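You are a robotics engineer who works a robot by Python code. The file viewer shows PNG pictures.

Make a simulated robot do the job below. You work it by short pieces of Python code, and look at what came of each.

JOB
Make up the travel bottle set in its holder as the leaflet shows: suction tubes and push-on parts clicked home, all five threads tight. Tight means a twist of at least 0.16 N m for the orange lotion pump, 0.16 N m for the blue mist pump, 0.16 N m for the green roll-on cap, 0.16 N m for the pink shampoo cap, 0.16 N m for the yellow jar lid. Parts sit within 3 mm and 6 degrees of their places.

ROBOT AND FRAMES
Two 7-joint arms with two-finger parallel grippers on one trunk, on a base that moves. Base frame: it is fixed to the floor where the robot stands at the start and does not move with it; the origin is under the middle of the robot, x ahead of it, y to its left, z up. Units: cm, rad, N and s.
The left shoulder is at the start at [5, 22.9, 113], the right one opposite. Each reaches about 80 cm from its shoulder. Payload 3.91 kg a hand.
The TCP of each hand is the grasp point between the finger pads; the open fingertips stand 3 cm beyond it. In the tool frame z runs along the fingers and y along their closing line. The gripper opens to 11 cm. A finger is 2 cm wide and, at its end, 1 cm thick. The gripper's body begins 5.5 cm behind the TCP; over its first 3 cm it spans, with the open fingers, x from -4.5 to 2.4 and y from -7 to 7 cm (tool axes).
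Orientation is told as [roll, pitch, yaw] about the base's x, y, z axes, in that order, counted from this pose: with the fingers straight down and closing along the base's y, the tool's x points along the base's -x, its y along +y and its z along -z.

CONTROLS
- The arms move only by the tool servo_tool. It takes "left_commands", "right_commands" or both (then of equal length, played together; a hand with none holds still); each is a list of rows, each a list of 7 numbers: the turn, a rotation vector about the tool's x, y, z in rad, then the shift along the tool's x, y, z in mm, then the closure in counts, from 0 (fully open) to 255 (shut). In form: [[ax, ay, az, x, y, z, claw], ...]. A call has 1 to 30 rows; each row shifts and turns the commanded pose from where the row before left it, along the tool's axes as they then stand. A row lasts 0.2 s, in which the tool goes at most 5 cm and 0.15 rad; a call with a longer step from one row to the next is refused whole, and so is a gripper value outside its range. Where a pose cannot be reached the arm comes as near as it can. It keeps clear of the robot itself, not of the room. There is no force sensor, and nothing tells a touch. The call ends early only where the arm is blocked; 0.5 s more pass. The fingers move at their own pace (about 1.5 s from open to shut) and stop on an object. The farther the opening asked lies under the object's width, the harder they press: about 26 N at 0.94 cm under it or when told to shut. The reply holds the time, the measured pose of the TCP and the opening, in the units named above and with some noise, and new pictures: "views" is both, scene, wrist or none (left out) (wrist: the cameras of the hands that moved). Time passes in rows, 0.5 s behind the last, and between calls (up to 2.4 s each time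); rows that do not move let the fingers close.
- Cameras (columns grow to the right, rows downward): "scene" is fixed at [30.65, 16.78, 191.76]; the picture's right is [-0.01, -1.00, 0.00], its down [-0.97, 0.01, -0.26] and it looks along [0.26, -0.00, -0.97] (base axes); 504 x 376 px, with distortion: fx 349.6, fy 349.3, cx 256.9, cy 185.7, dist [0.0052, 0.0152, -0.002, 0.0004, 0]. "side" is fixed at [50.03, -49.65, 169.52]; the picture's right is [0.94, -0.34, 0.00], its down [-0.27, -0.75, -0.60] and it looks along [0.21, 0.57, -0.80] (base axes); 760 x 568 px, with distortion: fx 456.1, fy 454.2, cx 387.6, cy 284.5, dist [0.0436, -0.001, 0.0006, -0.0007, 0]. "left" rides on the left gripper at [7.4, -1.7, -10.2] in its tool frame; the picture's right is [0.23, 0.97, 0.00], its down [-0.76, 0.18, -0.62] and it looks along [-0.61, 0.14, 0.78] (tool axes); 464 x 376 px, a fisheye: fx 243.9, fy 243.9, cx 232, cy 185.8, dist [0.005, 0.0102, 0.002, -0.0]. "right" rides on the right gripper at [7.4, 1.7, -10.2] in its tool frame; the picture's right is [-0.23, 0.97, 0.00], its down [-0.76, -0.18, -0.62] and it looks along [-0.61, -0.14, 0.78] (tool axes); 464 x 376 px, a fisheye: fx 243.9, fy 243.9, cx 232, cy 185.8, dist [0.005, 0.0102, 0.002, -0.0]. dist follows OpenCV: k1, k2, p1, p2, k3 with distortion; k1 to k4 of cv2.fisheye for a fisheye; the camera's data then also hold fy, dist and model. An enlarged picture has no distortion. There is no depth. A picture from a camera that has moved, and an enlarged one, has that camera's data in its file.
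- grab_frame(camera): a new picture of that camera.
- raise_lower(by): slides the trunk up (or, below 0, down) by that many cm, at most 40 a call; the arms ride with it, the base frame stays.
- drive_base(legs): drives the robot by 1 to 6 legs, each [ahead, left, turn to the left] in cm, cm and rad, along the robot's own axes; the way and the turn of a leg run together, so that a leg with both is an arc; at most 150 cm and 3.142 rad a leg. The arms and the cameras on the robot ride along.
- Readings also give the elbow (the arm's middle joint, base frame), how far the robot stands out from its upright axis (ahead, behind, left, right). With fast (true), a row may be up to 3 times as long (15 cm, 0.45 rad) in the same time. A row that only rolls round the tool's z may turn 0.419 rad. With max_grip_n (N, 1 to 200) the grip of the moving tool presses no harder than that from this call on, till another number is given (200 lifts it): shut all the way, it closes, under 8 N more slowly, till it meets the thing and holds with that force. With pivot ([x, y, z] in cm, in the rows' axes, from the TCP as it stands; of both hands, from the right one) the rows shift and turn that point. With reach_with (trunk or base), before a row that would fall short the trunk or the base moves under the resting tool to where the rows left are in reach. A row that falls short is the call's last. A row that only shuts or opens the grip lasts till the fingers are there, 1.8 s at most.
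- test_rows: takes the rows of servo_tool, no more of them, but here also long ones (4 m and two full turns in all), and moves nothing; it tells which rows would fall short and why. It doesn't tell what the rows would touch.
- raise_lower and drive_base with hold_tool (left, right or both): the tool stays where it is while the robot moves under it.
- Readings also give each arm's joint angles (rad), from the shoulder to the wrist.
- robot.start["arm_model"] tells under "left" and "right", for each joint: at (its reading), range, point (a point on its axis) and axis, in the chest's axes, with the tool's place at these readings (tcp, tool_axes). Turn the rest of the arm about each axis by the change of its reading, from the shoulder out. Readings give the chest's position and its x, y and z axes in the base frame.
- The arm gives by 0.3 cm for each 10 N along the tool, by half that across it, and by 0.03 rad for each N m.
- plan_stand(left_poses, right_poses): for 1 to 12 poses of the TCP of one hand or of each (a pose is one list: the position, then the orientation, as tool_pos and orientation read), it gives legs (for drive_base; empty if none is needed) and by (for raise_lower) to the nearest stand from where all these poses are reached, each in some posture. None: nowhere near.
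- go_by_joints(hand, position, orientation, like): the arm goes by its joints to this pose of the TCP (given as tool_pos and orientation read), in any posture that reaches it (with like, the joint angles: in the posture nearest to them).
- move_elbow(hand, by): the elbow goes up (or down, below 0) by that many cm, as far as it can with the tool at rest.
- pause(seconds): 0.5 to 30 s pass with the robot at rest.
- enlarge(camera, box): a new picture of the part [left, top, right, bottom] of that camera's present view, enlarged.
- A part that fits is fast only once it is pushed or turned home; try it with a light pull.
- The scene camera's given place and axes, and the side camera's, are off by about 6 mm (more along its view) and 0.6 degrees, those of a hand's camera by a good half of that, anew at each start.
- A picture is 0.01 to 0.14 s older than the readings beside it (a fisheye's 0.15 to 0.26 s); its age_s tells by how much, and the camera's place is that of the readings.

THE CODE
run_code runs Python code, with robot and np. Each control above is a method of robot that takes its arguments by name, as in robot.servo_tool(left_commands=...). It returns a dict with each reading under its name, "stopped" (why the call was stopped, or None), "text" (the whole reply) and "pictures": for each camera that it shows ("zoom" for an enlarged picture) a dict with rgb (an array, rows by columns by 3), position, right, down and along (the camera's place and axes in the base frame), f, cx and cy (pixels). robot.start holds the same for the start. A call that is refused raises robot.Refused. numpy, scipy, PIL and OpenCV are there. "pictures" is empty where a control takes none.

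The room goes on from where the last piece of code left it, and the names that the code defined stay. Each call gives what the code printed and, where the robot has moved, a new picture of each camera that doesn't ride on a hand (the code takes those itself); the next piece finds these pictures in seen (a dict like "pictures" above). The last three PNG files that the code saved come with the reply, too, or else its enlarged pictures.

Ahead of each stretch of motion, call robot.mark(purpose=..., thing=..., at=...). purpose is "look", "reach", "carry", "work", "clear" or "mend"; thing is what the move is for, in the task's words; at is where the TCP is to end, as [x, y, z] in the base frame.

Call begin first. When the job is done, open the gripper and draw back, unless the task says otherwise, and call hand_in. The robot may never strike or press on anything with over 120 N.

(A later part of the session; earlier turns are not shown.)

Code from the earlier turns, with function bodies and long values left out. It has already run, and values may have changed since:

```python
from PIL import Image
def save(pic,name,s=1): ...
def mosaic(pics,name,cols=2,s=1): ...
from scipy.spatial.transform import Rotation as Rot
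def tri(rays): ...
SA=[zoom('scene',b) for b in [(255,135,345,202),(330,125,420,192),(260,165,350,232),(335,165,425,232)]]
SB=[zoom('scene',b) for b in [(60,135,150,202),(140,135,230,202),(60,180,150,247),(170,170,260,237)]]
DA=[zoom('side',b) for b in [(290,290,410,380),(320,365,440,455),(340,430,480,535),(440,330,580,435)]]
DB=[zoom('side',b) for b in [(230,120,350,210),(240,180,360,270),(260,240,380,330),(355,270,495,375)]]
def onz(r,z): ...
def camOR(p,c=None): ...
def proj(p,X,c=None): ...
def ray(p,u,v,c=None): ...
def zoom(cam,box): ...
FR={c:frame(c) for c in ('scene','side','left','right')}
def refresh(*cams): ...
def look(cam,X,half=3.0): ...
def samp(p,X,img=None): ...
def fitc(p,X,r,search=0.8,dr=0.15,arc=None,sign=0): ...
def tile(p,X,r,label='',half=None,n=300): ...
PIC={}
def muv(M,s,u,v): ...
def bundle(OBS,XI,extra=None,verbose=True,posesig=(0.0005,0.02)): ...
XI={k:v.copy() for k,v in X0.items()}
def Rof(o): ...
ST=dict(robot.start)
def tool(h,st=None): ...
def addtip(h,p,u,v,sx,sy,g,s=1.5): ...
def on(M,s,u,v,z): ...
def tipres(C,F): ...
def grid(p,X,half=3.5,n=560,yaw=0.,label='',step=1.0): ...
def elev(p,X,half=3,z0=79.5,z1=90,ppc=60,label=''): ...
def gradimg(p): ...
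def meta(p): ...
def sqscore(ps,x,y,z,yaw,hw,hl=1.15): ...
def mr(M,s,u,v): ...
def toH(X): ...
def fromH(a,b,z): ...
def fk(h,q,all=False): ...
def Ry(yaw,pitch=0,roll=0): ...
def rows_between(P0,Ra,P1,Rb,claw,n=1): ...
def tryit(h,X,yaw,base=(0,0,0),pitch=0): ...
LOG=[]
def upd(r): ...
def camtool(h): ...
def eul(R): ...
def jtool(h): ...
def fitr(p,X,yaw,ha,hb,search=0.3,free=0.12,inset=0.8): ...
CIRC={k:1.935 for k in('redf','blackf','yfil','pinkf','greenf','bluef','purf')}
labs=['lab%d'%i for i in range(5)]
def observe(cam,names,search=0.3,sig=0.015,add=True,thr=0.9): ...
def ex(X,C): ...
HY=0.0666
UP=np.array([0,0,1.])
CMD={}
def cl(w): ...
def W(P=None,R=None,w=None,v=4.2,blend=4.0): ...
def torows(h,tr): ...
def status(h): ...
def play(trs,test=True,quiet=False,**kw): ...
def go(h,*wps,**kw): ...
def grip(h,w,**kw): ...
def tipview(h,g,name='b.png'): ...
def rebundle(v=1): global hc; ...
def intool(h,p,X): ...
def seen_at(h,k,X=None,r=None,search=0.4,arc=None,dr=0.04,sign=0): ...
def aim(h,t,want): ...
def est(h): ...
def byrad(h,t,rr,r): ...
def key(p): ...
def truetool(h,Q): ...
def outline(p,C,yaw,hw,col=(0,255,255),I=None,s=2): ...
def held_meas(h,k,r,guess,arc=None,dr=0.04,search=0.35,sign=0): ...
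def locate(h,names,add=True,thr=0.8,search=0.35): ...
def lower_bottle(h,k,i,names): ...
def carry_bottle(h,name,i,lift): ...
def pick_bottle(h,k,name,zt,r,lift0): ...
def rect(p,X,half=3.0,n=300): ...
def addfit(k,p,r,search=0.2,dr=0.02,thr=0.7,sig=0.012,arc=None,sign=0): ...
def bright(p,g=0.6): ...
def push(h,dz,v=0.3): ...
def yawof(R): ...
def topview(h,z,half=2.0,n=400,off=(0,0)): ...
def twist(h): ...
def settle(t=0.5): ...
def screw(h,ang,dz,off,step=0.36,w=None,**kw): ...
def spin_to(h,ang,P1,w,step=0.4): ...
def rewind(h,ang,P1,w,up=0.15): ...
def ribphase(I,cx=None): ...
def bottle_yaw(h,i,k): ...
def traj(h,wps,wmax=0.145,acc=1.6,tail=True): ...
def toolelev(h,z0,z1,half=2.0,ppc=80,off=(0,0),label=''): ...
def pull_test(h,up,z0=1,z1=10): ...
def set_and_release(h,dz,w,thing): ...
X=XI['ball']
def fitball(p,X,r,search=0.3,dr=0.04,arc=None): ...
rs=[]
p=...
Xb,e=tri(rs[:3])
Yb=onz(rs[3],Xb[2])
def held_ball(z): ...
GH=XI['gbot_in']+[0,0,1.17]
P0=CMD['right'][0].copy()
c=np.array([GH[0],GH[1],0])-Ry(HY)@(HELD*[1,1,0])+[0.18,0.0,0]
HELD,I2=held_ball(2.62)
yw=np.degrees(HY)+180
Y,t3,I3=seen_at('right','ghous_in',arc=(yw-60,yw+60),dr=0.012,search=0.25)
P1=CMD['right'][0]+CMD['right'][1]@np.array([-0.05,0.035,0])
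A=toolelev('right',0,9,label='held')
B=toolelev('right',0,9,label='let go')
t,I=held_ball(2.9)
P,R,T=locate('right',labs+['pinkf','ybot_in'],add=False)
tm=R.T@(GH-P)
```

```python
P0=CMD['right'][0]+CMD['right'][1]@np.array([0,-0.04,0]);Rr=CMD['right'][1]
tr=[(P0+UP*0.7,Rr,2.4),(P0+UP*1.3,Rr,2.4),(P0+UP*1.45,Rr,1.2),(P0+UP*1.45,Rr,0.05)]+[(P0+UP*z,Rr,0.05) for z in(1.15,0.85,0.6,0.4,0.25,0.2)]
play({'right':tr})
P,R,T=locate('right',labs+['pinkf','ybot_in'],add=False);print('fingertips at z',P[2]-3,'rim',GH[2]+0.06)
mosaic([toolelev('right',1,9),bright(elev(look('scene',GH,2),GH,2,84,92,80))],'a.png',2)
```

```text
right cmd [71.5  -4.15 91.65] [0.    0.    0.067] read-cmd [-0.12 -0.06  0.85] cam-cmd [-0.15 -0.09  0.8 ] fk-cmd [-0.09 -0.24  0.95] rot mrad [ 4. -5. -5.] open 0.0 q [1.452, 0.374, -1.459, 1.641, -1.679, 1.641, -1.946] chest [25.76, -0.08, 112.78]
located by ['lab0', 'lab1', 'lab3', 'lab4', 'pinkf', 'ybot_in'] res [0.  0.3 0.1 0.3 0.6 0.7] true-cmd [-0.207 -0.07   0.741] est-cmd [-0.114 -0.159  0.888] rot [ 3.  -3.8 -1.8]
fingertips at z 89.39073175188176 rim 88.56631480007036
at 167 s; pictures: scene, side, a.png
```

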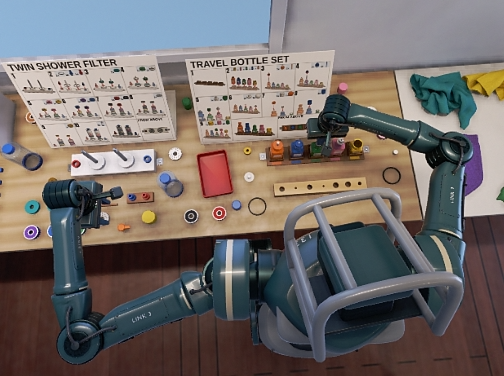

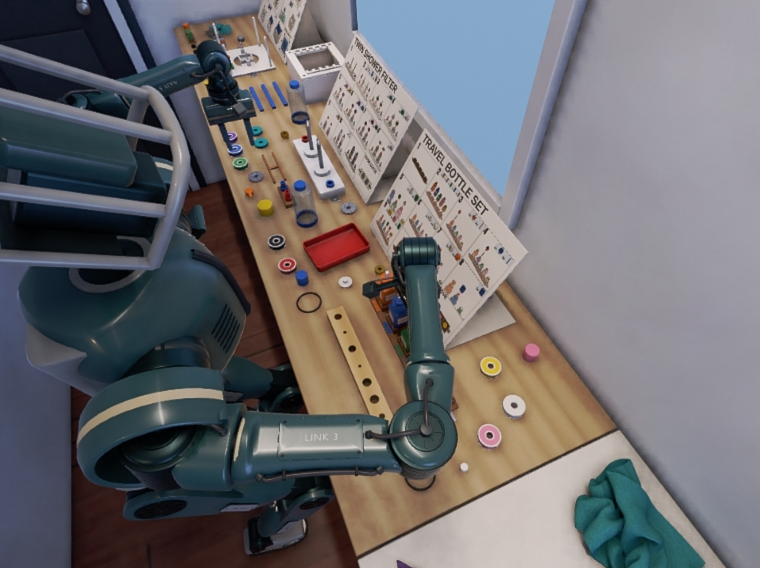

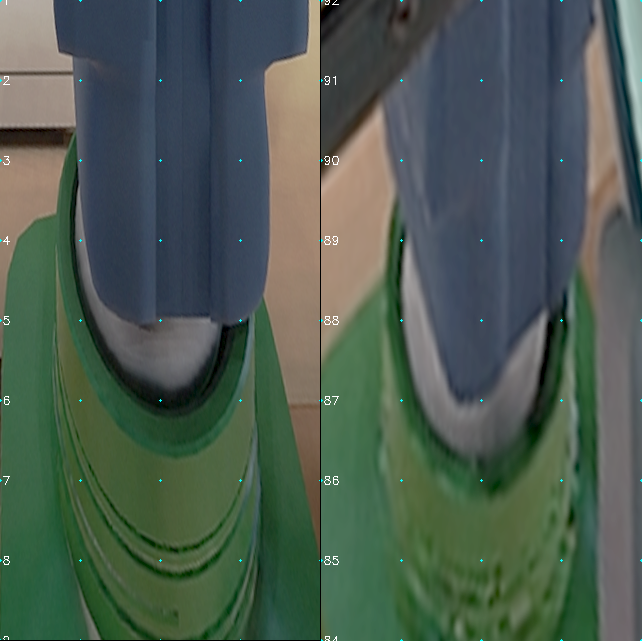

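```python
XI['discf']=XI['disc']*[1,1,0]+[0,0,80.38];T=[];rs=[]
for p in (SB[3],DB[2],PIC['disc','right'],look('scene',XI['discf'],2.5),look('side',XI['discf'],2.5)):
    Y,rr,inl,_=fitc(p,XI['discf'],1.6,0.25,0.06);T.append(tile(p,Y,rr,'%.2f %.2f'%(rr,inl),None,250));print(Y,rr,inl)
    if inl>0.7: rs.append(ray(p,*proj(p,Y)))
X,e=tri(rs);print(X,e,XI['disc']);mosaic(T,'b.png',5)
X=np.array([XI['disc'][0],XI['disc'][1],81.33])
robot.mark(purpose='reach',thing='white jar disc',at=[X[0],X[1],83.5])
P0=CMD['right'][0].copy()
go('right',W(P0+UP*5,None,1.0,blend=2.5),W([63.5,8,96.5],Ry(0.3),2.6,blend=5),W([X[0]+0.15,X[1]+0.05,91],Ry(0.5),blend=3),W([X[0]+0.15,X[1]+0.05,85.8],v=3))
save(FR['right'],'a.png',2)
mosaic([topview('right',4.6,2.2),topview('right',5.55,2.2)],'c.png',2,1.5)
```

```text
[62.762 18.111 80.38 ] 1.6383519409250824 0.9895833333333334
[62.762 18.237 80.38 ] 1.6467551280096813 0.9895833333333334
[62.959 18.281 80.38 ] 1.6542047817926593 1.0
[62.784 18.099 80.38 ] 1.6355486352968855 0.9895833333333334
[62.751 18.24  80.38 ] 1.6446486707371077 0.9895833333333334
[62.726 18.091 80.603] [0.03266293011153623, 0.02048529714394666, 0.04779152115746451, 0.008807800496052292, 0.0182081569409644] [62.752 18.168 81.208]
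right cmd [62.9  18.22 85.8 ] [0.  0.  0.5] read-cmd [-0.24 -0.16  0.24] cam-cmd [-0.34 -0.07  0.07] fk-cmd [-0.36  0.    0.2 ] rot mrad [-1. -3. -0.] open 2.53 q [1.382, -0.304, -1.627, 1.211, -1.744, 1.511, -2.114] chest [25.74, 0.08, 112.75]
at 170 s; pictures: scene, side, b.png, a.png, c.png
```

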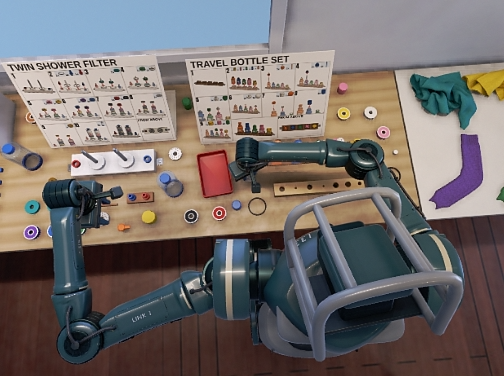

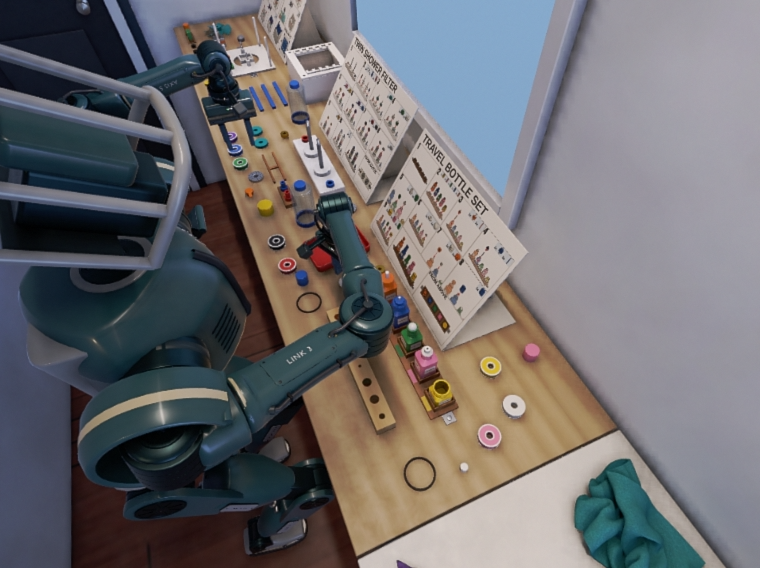

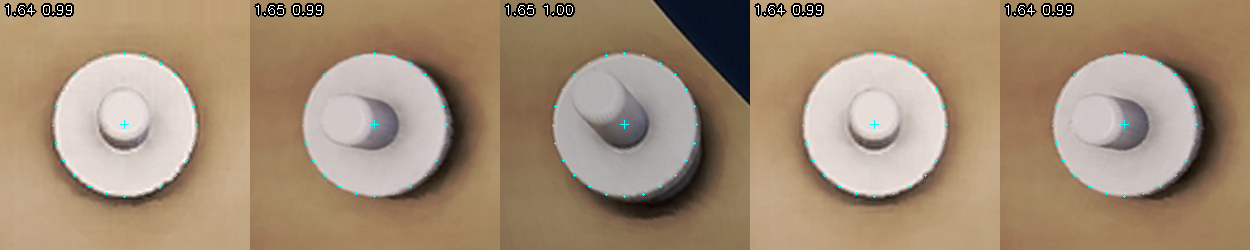

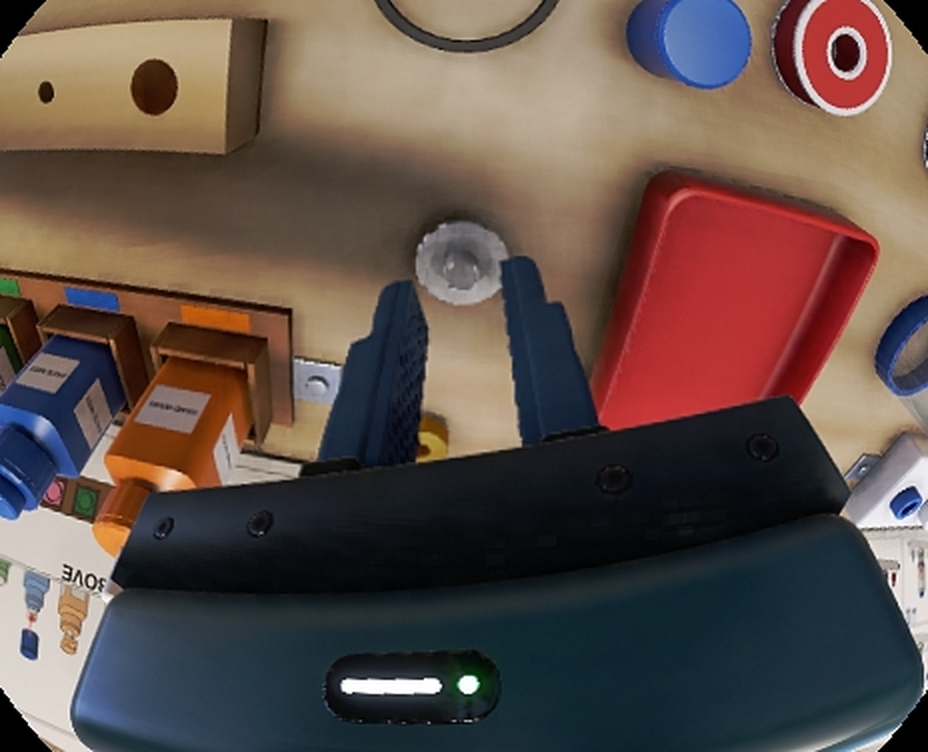

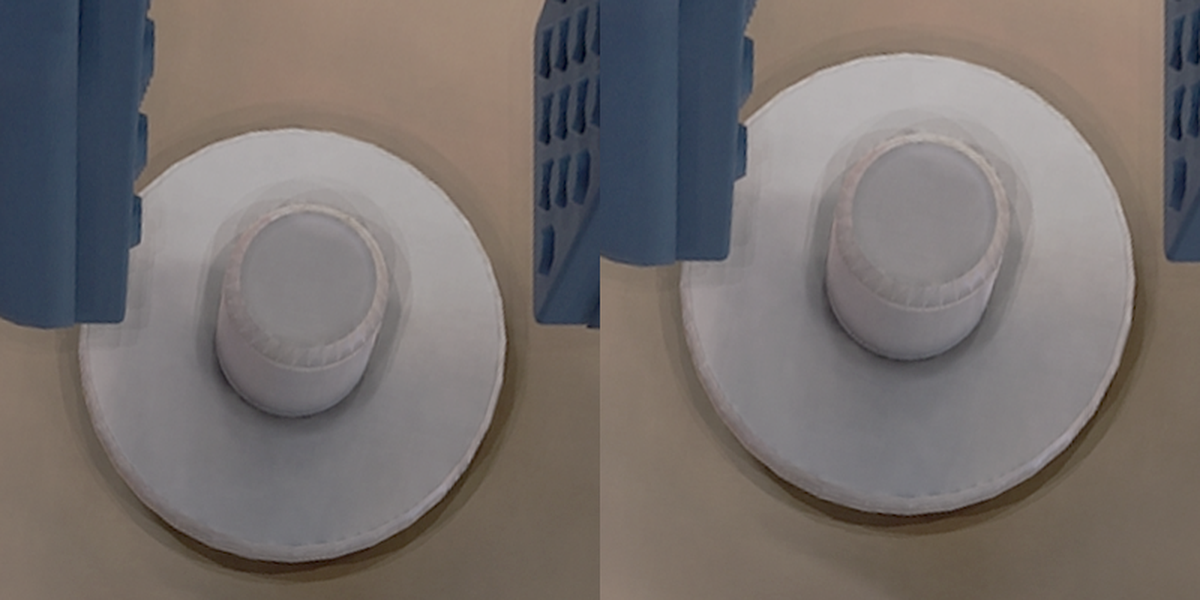

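```python
P,R,T=locate('right',['lab0','lab1','redf'],add=False);Xd=np.array([62.726,18.091,80.603]);tp=R.T@(Xd-P);print(tp)
t,tb,I=held_meas('right','flange',1.645,tp,dr=0.03,search=0.25)
tz=(tp[2]+tb[2])/2;t=byrad('right',t,1,(tz+10.1)/(t[2]+10.1));print(t)
assert np.abs(t[:2]).max()<0.4 and abs(tz-5.35)<0.3
P=aim('right',t,[0,0,3.12]);print(P)
go('right',W(P+UP*1.2,v=1.5,blend=0.5),W(P,v=1.0),quiet=True)
grip('right',0.1)
t,tb,I2=held_meas('right','flange',1.645,[0,0,3.15],dr=0.03,search=0.25,arc=(np.degrees(0.5)+180-28,np.degrees(0.5)+180+28))
t,tb,I3=held_meas('right','knob',0.59,[0,0,2.3],dr=0.02,search=0.25)
mosaic([I,I2,I3],'a.png',3);Image.fromarray(topview('right',3.15,2.2,600)).save('b.png')
```

```text
located by ['lab0', 'lab1', 'redf'] res [0.1 0.4 0.1] true-cmd [-0.251 -0.081  0.104] est-cmd [-0.325 -0.055  0.178] rot [-2.6 -3.6  0.2]
[-0.034 -0.054  5.301]
flange in hand [-0.003 -0.015  5.301] by radius [ 0.052 -0.002  5.186] r 1.657 inl 0.82
[ 0.025 -0.008  5.244]
[62.885 18.198 83.676]
right cmd [62.88 18.2  83.68] [0.  0.  0.5] read-cmd [-0.15  0.05  0.33] cam-cmd [-0.26 -0.08  0.24] fk-cmd [-0.25 -0.02  0.37] rot mrad [-1. -3. -0.] open 1.06 q [1.351, -0.307, -1.658, 1.189, -1.763, 1.477, -2.122] chest [25.73, 0.08, 112.75]
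flange in hand [0.143 0.038 3.15 ] by radius [-0.048 -0.008  3.501] r 1.602 inl 1.00
knob in hand [ 0.084 -0.049  2.3  ] by radius [-0.202 -0.12   2.788] r 0.568 inl 0.59
at 172 s; pictures: scene, side, a.png, b.png
```

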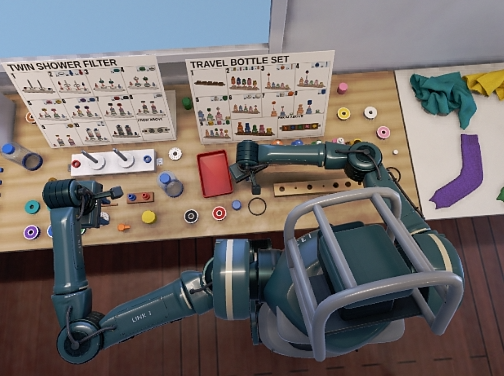

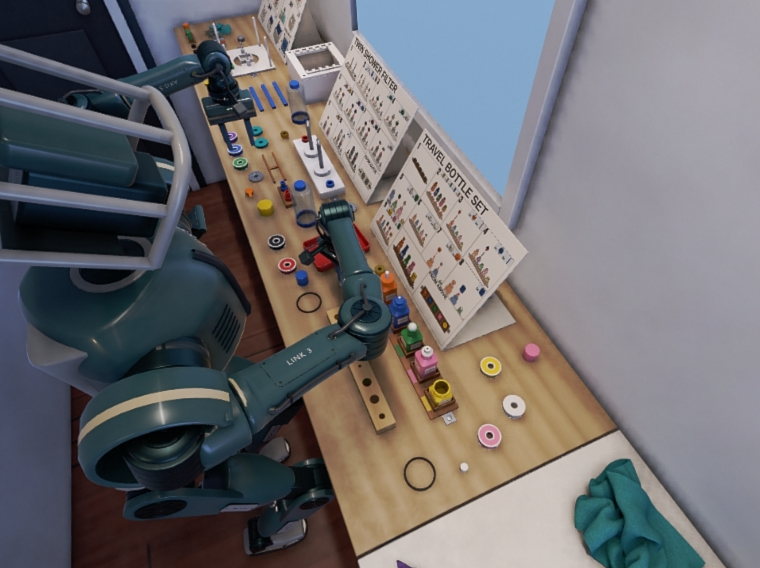

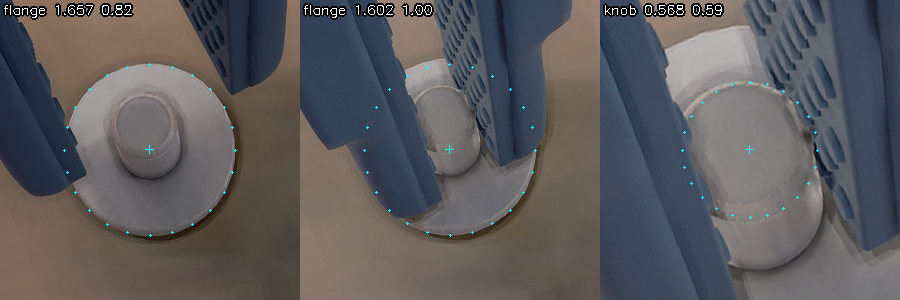

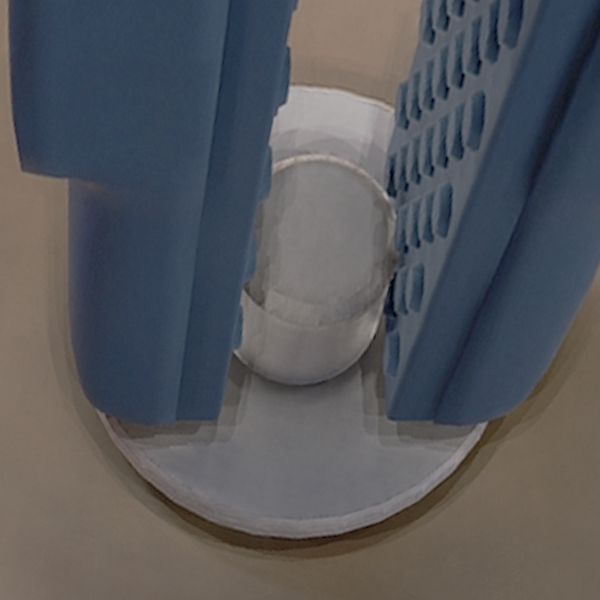

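```python
HELD=np.array([-0.04,-0.01,3.3]);M=XI['ybot_in'];P0=CMD['right'][0].copy()
robot.mark(purpose='carry',thing='white jar disc',at=[M[0],M[1],89.1])
c=np.array([M[0],M[1],0])-Ry(HY)@(HELD*[1,1,0])+[0.2,0.0,0]
go('right',W(P0+UP*9,blend=5),W([66,-5,97],Ry(0.2),blend=6),W(c+UP*97,Ry(HY),blend=2.5),W(c+UP*90.8,v=2.2))
P,R,T=locate('right',labs+['pinkf'],add=False)
tm=R.T@(M-P);print('mouth in tool',tm)
yw=np.degrees(HY)+180
Y,t3,I3=seen_at('right','ybot_in',arc=(yw-55,yw+55),dr=0.012,search=0.25)
print('direct',byrad('right',t3,1,(tm[2]+10.1)/(t3[2]+10.1)))
mosaic([topview('right',3.15,2.2,600),topview('right',tm[2],2.2,600),I3],'b.png',3)
```

```text
right cmd [ 72.34 -17.27  90.8 ] [0.    0.    0.067] read-cmd [-0.14 -0.2   0.18] cam-cmd [-0.18 -0.13  0.08] fk-cmd [-0.31 -0.17  0.01] rot mrad [-4.  1. -2.] open 1.06 q [1.401, 0.733, -1.447, 1.77, -1.691, 1.611, -2.176] chest [25.79, 0.04, 112.9]
located by ['lab1', 'lab2', 'lab3', 'lab4', 'pinkf'] res [0.6 0.3 0.8 0.3 0.5] true-cmd [-0.27  -0.239  0.08 ] est-cmd [-0.233 -0.165  0.069] rot [-5.3  4.1 -1.8]
mouth in tool [-0.149  0.251  5.367]
ybot_in world [ 72.301 -17.162  85.511] tool [-0.181  0.258  5.367] r 1.400 inl 0.94
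direct [-0.182  0.258  5.367]
at 176 s; pictures: scene, side, b.png
```

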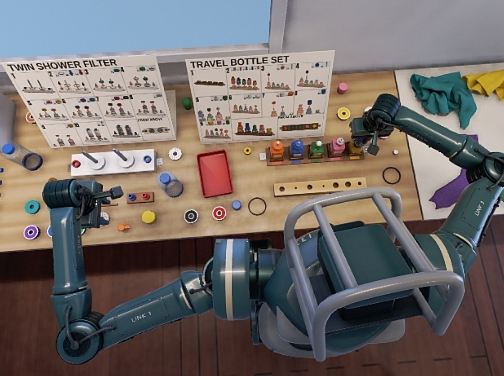

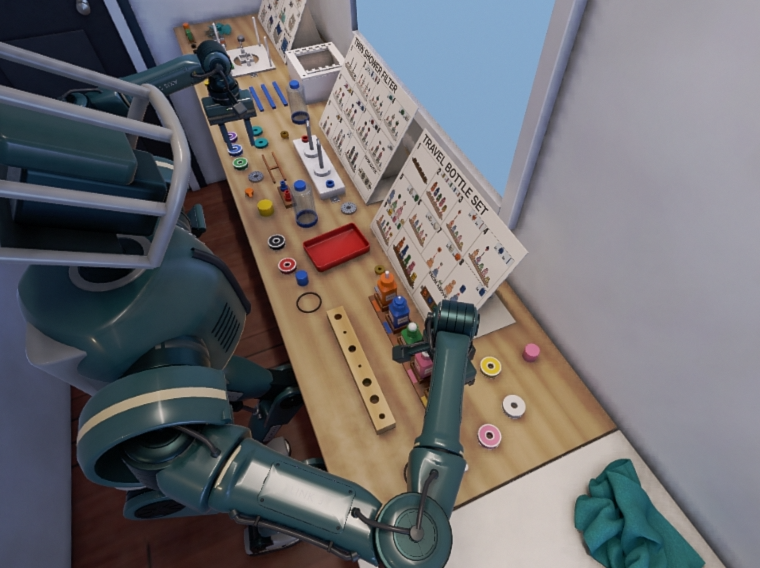

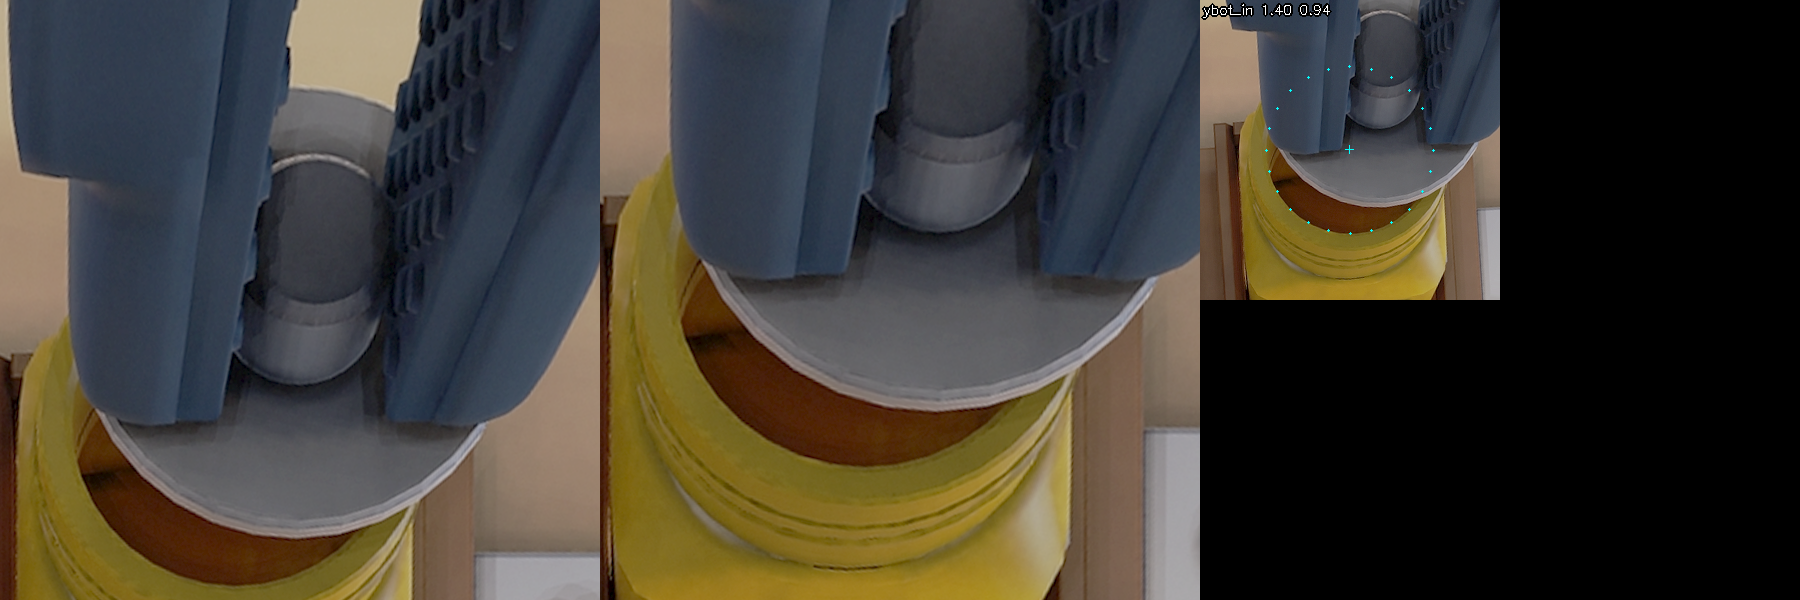

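```python
P1=CMD['right'][0]+CMD['right'][1]@np.array([-0.13,0.265,0])
go('right',W(P1-UP*0.8,v=0.5))
P,R,T=locate('right',labs+['pinkf'],add=False)
tm=R.T@(M-P);print('mouth in tool',tm)
d=(tm+[-0.02,0,0]-HELD)*[1,1,0];print(d);assert np.abs(d).max()<0.2
robot.mark(purpose='work',thing='white jar disc',at=list(CMD['right'][0]-UP*1.1))
P1=CMD['right'][0]+CMD['right'][1]@d*0.8;dz=tm[2]-0.06-3.5+0.55;print(dz)
go('right',W(P1-UP*0.25,v=0.33,blend=0.1),W(P1-UP*dz,v=0.33))
P,R,T=locate('right',labs+['pinkf'],add=False)
print('flange top at',P+R@HELD,'mouth',M)
Image.fromarray(topview('right',3.15,2.2,600)).save('b.png')
assert abs((P+R@HELD)[2]-(M[2]+0.06+0.2))<0.2
pull_test('right',est('right')[0][2]-CMD['right'][0][2]-0.1+0.3)
```

```text
right cmd [ 72.45 -17.    90.  ] [0.    0.    0.067] read-cmd [-0.24 -0.12  0.13] cam-cmd [-0.16 -0.15  0.18] fk-cmd [-0.27 -0.13  0.15] rot mrad [-4.  1. -2.] open 1.06 q [1.391, 0.723, -1.454, 1.761, -1.703, 1.597, -2.175] chest [25.79, 0.04, 112.9]
located by ['lab2', 'lab3', 'lab4', 'pinkf'] res [0.7 0.4 0.2 0.2] true-cmd [-0.281 -0.143  0.276] est-cmd [-0.234 -0.134  0.15 ] rot [-5.5  4.6 -2.3]
mouth in tool [-0.024 -0.113  4.766]
[-0.004 -0.103  0.   ]
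1.7561069861146559
right cmd [ 72.46 -17.08  88.24] [0.    0.    0.067] read-cmd [-0.21  0.    0.85] cam-cmd [-0.25 -0.03  0.79] fk-cmd [-0.2  -0.12  0.85] rot mrad [-3. -2. -4.] open 1.06 q [1.37, 0.723, -1.464, 1.758, -1.728, 1.576, -2.176] chest [25.81, 0.05, 112.98]
located by ['lab2', 'lab3', 'lab4', 'pinkf'] res [0.6 0.8 0.5 0.4] true-cmd [-0.288 -0.15   0.778] est-cmd [-0.216 -0.067  0.832] rot [-5.3 -3.1 -2. ]
flange top at [ 72.22  -17.256  85.722] mouth [ 72.177 -17.28   85.511]
right cmd [ 72.46 -17.08  89.28] [0.    0.    0.067] read-cmd [-0.16 -0.27  0.  ] cam-cmd [-0.23 -0.06  0.01] fk-cmd [-0.43 -0.15  0.  ] rot mrad [-3.  5. -2.] open 1.06 q [1.375, 0.724, -1.461, 1.758, -1.717, 1.583, -2.18] chest [25.68, 0.03, 112.92]
tool rose 0.20363018636660968
at 179 s; pictures: scene, side, b.png, a.png
```

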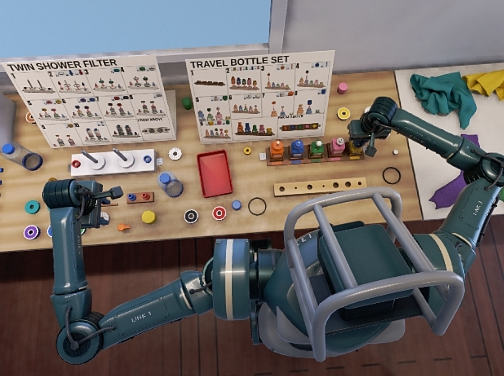

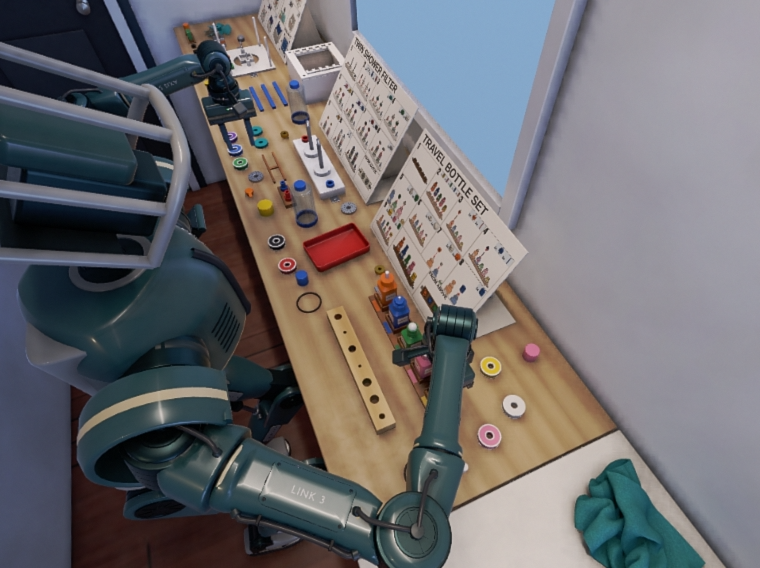

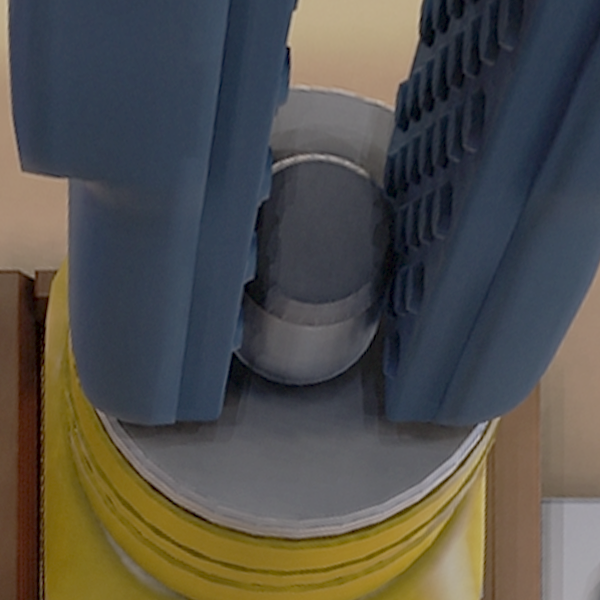

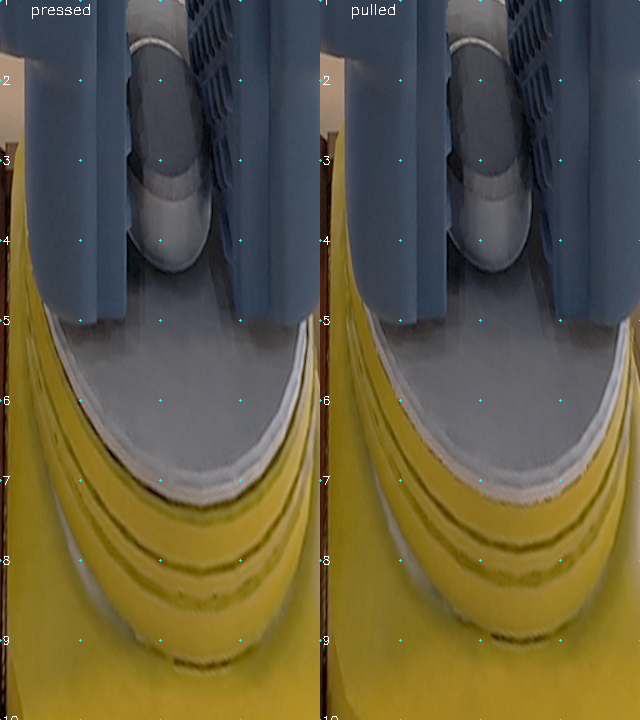

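```python
import inspect
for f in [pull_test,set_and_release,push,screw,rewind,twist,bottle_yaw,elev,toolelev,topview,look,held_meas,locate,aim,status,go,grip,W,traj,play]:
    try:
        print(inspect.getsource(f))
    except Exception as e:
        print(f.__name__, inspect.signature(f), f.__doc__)
print(CMD)
```

```text
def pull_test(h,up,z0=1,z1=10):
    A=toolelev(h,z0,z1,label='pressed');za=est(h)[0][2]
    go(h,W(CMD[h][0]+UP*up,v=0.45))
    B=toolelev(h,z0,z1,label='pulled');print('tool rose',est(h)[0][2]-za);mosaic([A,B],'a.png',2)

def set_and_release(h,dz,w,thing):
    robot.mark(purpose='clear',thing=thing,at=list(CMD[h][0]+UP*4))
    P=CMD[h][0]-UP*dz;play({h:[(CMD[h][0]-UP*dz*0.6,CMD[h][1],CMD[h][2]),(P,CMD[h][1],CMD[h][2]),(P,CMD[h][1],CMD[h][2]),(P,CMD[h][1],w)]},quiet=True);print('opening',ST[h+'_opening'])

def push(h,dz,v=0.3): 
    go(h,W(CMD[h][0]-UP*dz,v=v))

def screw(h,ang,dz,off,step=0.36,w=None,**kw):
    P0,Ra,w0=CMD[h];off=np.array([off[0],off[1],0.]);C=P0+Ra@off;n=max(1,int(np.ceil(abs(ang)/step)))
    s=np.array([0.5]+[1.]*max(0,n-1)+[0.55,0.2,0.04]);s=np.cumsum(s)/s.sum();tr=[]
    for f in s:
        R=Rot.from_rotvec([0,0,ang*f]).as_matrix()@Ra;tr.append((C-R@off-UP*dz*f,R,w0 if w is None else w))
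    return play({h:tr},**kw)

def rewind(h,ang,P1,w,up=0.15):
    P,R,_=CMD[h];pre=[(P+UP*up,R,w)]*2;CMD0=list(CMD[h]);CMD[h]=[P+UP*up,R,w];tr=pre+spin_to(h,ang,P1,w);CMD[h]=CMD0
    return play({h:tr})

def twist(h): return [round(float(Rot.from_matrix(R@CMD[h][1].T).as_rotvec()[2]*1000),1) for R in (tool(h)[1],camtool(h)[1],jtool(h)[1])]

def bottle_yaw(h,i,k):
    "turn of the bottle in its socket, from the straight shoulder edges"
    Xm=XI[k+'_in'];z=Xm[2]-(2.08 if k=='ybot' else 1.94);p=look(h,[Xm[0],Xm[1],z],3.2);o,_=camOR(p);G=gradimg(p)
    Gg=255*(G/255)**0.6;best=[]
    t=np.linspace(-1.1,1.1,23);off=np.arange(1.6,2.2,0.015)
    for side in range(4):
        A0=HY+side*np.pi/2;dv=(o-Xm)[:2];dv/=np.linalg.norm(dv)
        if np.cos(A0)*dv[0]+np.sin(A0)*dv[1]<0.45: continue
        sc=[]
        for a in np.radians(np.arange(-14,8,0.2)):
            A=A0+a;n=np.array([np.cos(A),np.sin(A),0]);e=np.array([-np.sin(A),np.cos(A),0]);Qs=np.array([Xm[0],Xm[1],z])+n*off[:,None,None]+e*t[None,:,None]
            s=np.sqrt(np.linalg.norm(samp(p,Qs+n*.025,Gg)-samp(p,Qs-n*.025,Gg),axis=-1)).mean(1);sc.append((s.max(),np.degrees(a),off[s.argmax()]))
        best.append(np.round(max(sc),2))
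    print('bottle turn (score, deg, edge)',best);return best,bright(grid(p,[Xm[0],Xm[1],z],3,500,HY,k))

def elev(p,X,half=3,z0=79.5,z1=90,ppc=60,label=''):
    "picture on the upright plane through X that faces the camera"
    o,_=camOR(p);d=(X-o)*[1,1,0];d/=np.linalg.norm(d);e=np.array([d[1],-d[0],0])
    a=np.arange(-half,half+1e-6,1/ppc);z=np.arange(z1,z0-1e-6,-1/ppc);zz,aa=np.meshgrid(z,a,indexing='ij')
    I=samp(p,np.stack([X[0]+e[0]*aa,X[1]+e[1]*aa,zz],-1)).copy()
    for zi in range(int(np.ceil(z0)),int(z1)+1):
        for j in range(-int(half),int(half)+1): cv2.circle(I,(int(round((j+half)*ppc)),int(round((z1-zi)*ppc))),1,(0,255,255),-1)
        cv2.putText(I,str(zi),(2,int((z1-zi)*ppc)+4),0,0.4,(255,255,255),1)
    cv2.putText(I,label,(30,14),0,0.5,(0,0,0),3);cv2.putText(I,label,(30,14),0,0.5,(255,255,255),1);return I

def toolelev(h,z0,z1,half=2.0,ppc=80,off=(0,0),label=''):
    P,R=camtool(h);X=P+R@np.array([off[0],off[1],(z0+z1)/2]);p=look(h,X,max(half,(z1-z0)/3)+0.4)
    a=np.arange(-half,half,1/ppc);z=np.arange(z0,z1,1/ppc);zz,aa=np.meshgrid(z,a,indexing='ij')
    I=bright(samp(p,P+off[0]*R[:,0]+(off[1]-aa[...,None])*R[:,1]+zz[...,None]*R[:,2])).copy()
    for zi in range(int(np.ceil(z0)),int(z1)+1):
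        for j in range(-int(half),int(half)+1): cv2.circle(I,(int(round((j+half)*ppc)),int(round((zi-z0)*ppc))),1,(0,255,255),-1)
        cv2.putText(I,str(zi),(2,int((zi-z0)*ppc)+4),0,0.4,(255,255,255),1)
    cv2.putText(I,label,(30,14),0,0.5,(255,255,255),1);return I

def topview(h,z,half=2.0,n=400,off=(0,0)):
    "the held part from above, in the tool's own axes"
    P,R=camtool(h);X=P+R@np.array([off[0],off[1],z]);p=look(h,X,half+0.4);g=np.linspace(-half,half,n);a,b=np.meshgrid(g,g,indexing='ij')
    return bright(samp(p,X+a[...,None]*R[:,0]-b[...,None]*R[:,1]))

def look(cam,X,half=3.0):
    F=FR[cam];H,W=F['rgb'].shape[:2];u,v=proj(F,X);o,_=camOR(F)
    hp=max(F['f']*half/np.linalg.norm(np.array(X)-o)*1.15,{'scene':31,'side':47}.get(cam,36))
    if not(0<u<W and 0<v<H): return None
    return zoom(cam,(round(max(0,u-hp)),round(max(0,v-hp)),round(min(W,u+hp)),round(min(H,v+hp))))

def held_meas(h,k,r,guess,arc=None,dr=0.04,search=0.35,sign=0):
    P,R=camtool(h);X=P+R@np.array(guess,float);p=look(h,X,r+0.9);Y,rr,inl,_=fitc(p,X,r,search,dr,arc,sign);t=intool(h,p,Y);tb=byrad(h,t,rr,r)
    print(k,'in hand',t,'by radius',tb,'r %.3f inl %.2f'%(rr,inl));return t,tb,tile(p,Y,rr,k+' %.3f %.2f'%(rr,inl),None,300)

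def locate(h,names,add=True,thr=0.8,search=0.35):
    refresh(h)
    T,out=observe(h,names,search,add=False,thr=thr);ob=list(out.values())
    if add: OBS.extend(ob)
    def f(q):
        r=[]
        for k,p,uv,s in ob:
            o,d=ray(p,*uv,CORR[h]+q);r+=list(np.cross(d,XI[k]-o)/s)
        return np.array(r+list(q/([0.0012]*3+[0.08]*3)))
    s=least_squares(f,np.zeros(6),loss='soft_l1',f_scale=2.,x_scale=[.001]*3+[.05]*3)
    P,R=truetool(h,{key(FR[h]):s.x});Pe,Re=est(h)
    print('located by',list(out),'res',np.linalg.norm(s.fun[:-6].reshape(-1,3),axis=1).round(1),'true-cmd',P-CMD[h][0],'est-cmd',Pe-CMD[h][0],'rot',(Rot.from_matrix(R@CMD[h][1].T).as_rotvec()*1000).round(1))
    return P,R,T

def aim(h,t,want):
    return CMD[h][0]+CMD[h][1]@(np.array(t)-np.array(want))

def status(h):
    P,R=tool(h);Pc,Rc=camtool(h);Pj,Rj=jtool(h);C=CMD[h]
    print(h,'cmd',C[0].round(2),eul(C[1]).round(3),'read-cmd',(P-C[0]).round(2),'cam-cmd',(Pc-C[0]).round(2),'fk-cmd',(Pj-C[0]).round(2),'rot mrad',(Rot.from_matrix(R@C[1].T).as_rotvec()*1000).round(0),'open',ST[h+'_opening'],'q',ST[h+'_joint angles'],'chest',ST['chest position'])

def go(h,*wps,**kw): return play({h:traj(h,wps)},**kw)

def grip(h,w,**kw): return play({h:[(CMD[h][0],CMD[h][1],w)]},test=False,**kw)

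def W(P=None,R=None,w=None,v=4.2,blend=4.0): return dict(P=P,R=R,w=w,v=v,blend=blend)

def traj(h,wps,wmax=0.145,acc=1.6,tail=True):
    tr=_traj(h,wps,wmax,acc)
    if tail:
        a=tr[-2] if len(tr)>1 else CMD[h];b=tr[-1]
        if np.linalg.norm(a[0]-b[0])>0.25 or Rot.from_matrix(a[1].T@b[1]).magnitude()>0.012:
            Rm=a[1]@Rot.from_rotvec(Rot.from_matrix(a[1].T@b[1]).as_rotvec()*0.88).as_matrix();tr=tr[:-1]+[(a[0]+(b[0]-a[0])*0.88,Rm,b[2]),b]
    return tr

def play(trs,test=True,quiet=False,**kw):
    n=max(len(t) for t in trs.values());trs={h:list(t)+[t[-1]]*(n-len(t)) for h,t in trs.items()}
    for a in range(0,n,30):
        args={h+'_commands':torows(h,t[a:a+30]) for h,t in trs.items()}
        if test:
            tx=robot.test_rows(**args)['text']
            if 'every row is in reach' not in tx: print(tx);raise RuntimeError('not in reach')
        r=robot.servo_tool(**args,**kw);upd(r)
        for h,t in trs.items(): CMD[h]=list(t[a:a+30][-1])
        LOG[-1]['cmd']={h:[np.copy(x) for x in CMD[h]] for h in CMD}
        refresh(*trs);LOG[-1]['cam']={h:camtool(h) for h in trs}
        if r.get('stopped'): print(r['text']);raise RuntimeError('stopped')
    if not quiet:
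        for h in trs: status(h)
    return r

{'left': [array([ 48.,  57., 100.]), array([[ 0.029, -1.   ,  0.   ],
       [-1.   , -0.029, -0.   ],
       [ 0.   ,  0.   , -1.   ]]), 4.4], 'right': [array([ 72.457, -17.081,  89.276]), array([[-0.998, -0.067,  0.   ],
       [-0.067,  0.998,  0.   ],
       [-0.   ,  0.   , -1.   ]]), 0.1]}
at 179 s; pictures: none, as the robot has not moved
```

```python
refresh('right');status('right')
Xj=XI['ybot_in']
A=toolelev('right',1,8,half=2.6,ppc=110,label='now')
p=look('right',Xj+[0,0,0.3],3.0)
p2=look('side',Xj+[0,0,0.0],3.0)
mosaic([A,bright(p['rgb'])],'a.png',2)
print(p['rgb'].shape)
save(bright(p2['rgb']),'b.png') if True else None
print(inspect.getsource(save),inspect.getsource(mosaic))
```

```text
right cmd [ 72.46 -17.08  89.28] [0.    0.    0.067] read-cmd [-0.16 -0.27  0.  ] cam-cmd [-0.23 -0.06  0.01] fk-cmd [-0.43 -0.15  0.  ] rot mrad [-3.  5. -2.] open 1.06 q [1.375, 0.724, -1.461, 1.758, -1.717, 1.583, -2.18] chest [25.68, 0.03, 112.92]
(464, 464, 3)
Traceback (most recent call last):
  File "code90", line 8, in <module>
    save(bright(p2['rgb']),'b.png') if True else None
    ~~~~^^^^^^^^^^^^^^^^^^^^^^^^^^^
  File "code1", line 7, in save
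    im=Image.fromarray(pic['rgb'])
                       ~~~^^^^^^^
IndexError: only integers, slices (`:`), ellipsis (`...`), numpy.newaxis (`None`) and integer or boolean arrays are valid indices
at 179 s; pictures: a.png
```

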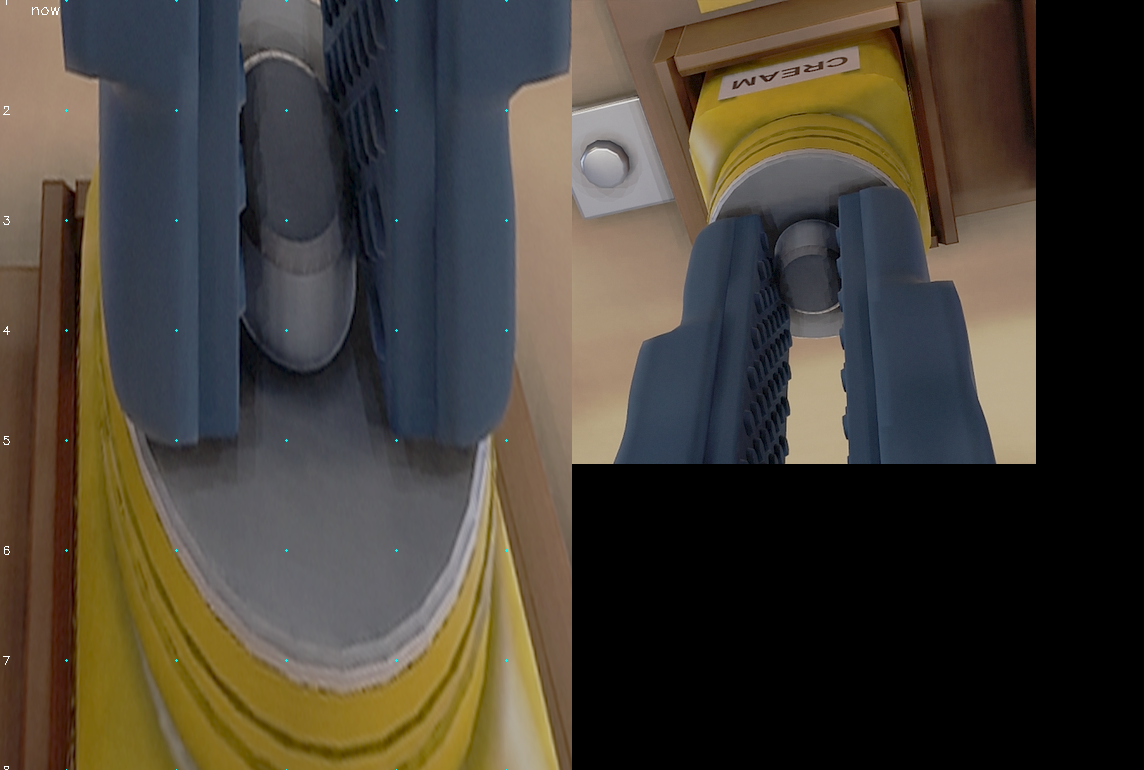

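```python
for L in LOG[-6:]:
    print({k:(np.round(v,2) if not isinstance(v,(dict,str)) else '') for k,v in L.items() if 'right' in k and 'elbow' not in k and 'joint' not in k}, np.round(L['cmd']['right'][0],2) if 'cmd' in L else None, np.round(L['cam']['right'][0],2) if 'cam' in L and 'right' in L['cam'] else None)
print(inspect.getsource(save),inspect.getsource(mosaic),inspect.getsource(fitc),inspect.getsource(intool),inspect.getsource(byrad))
p2=look('side',Xj+[0,0,0.0],3.0)
E1=bright(elev(p2,Xj,4,80,89,60,'side'))
p=look('right',Xj+[0,0,-1.5],4.0)
E2=bright(elev(p,Xj,4,78,89,60,'hand'))
mosaic([E1,E2],'a.png',2)
print([k for k in XI], CIRC.keys() if isinstance(CIRC,dict) else CIRC)
```

```text
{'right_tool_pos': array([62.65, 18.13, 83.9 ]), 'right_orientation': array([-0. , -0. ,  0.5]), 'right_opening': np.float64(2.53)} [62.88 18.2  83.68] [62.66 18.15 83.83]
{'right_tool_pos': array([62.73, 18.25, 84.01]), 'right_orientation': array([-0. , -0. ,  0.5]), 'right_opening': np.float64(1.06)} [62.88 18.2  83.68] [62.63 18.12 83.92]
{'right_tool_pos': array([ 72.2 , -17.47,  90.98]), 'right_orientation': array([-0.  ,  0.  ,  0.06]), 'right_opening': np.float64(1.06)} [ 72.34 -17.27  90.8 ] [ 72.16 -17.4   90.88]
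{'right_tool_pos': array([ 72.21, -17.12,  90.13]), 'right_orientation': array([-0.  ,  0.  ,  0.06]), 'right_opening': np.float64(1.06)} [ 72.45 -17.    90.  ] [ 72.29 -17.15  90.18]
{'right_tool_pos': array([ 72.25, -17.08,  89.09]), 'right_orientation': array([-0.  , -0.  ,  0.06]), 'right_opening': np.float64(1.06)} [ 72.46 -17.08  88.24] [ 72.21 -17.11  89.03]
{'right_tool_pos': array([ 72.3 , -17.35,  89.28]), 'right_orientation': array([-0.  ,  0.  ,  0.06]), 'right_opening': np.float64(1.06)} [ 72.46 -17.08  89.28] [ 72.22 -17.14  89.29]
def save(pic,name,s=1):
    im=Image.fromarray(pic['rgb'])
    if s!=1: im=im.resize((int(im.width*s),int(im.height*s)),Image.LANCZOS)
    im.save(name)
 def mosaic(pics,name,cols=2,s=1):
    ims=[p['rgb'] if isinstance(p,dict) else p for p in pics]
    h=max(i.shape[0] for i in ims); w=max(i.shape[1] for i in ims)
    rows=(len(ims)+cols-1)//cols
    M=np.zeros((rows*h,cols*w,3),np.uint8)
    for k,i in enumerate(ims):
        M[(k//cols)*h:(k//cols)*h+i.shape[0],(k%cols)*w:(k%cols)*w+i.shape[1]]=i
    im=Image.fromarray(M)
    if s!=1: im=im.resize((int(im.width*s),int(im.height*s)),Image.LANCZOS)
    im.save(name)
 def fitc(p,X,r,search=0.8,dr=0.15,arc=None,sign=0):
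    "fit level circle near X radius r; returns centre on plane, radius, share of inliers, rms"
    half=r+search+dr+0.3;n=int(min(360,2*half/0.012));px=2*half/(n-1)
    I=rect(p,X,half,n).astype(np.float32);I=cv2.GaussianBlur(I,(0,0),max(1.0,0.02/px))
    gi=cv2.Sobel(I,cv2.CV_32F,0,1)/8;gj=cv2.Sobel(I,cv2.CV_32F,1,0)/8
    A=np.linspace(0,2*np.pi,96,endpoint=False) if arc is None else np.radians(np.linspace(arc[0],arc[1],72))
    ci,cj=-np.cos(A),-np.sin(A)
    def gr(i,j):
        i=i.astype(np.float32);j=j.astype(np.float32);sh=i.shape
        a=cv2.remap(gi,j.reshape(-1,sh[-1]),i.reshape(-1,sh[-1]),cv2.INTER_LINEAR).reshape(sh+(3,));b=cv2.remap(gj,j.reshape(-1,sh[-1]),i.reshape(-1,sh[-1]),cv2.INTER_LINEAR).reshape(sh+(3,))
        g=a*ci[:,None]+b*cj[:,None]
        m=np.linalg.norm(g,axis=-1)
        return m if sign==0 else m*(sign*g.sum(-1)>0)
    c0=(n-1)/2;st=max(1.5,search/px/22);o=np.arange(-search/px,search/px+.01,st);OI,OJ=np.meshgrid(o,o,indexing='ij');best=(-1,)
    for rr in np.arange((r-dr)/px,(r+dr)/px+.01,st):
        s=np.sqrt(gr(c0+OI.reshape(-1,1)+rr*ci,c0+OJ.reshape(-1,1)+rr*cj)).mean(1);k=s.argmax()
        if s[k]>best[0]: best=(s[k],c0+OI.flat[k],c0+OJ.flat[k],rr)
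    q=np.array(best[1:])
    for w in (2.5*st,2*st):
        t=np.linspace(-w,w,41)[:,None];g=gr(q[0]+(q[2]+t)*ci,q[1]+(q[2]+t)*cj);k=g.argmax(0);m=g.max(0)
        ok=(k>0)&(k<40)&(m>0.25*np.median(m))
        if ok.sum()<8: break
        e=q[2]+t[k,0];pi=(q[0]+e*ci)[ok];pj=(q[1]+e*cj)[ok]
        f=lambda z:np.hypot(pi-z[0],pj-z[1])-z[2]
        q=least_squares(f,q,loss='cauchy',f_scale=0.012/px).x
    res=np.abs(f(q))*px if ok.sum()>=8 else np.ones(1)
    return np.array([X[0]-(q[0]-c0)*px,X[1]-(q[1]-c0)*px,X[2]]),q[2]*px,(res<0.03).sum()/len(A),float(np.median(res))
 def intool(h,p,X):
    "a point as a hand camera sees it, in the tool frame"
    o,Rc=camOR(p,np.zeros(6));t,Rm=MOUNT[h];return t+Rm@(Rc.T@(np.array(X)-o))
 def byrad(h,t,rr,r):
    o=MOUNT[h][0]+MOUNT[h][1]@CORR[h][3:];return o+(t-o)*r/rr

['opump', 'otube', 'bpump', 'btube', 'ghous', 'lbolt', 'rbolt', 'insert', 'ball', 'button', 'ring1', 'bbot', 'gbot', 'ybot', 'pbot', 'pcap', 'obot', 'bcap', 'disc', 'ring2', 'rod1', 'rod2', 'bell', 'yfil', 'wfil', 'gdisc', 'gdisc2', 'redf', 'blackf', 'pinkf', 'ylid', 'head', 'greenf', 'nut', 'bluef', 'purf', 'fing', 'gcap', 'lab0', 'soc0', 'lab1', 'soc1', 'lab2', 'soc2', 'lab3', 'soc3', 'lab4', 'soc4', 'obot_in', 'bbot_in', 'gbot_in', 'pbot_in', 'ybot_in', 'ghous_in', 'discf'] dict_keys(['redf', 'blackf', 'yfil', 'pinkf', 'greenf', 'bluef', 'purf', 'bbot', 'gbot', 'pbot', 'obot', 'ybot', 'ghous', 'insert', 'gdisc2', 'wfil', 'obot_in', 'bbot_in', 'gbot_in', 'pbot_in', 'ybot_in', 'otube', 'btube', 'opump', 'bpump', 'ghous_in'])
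at 179 s; pictures: a.png
```

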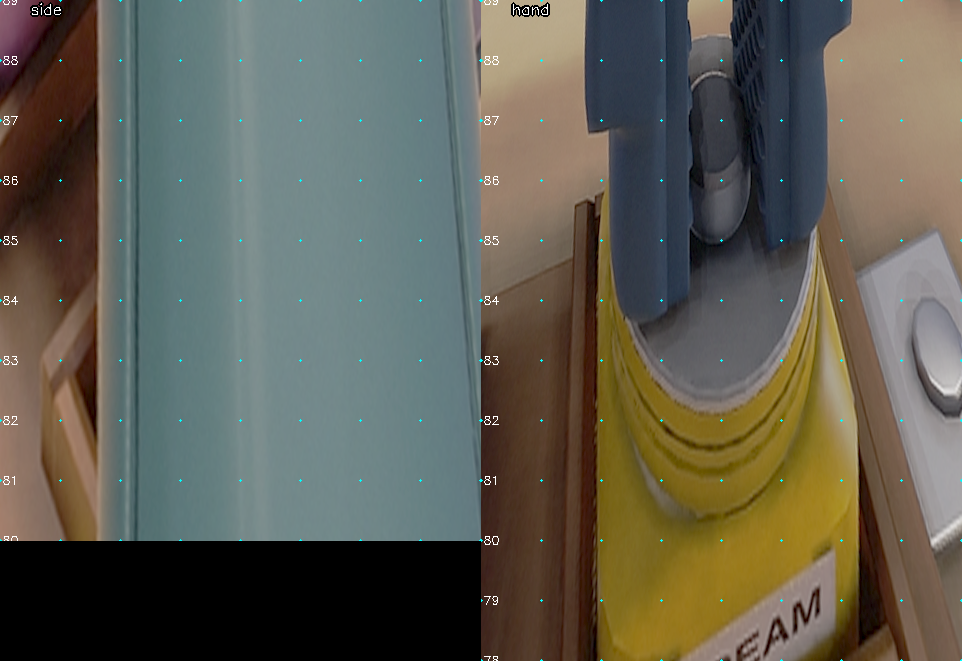

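```python
robot.mark(purpose='work',thing='jar disc',at=list(CMD['right'][0]+UP*0.35))
refresh('right')
A=toolelev('right',3,13,half=2.6,ppc=80,label='before');za=est('right')[0][2]
go('right',W(CMD['right'][0]+UP*0.35,v=0.45))
B=toolelev('right',3,13,half=2.6,ppc=80,label='pulled');print('rose',est('right')[0][2]-za)
mosaic([A,B],'a.png',2)
```

```text
right cmd [ 72.46 -17.08  89.63] [0.    0.    0.067] read-cmd [-0.2  -0.17  0.29] cam-cmd [-0.28 -0.18  0.14] fk-cmd [-0.37 -0.21  0.12] rot mrad [-3.  3. -2.] open 1.06 q [1.382, 0.726, -1.456, 1.759, -1.71, 1.59, -2.178] chest [25.69, 0.03, 112.94]
rose 0.5144852865055043
at 180 s; pictures: scene, side, a.png
```

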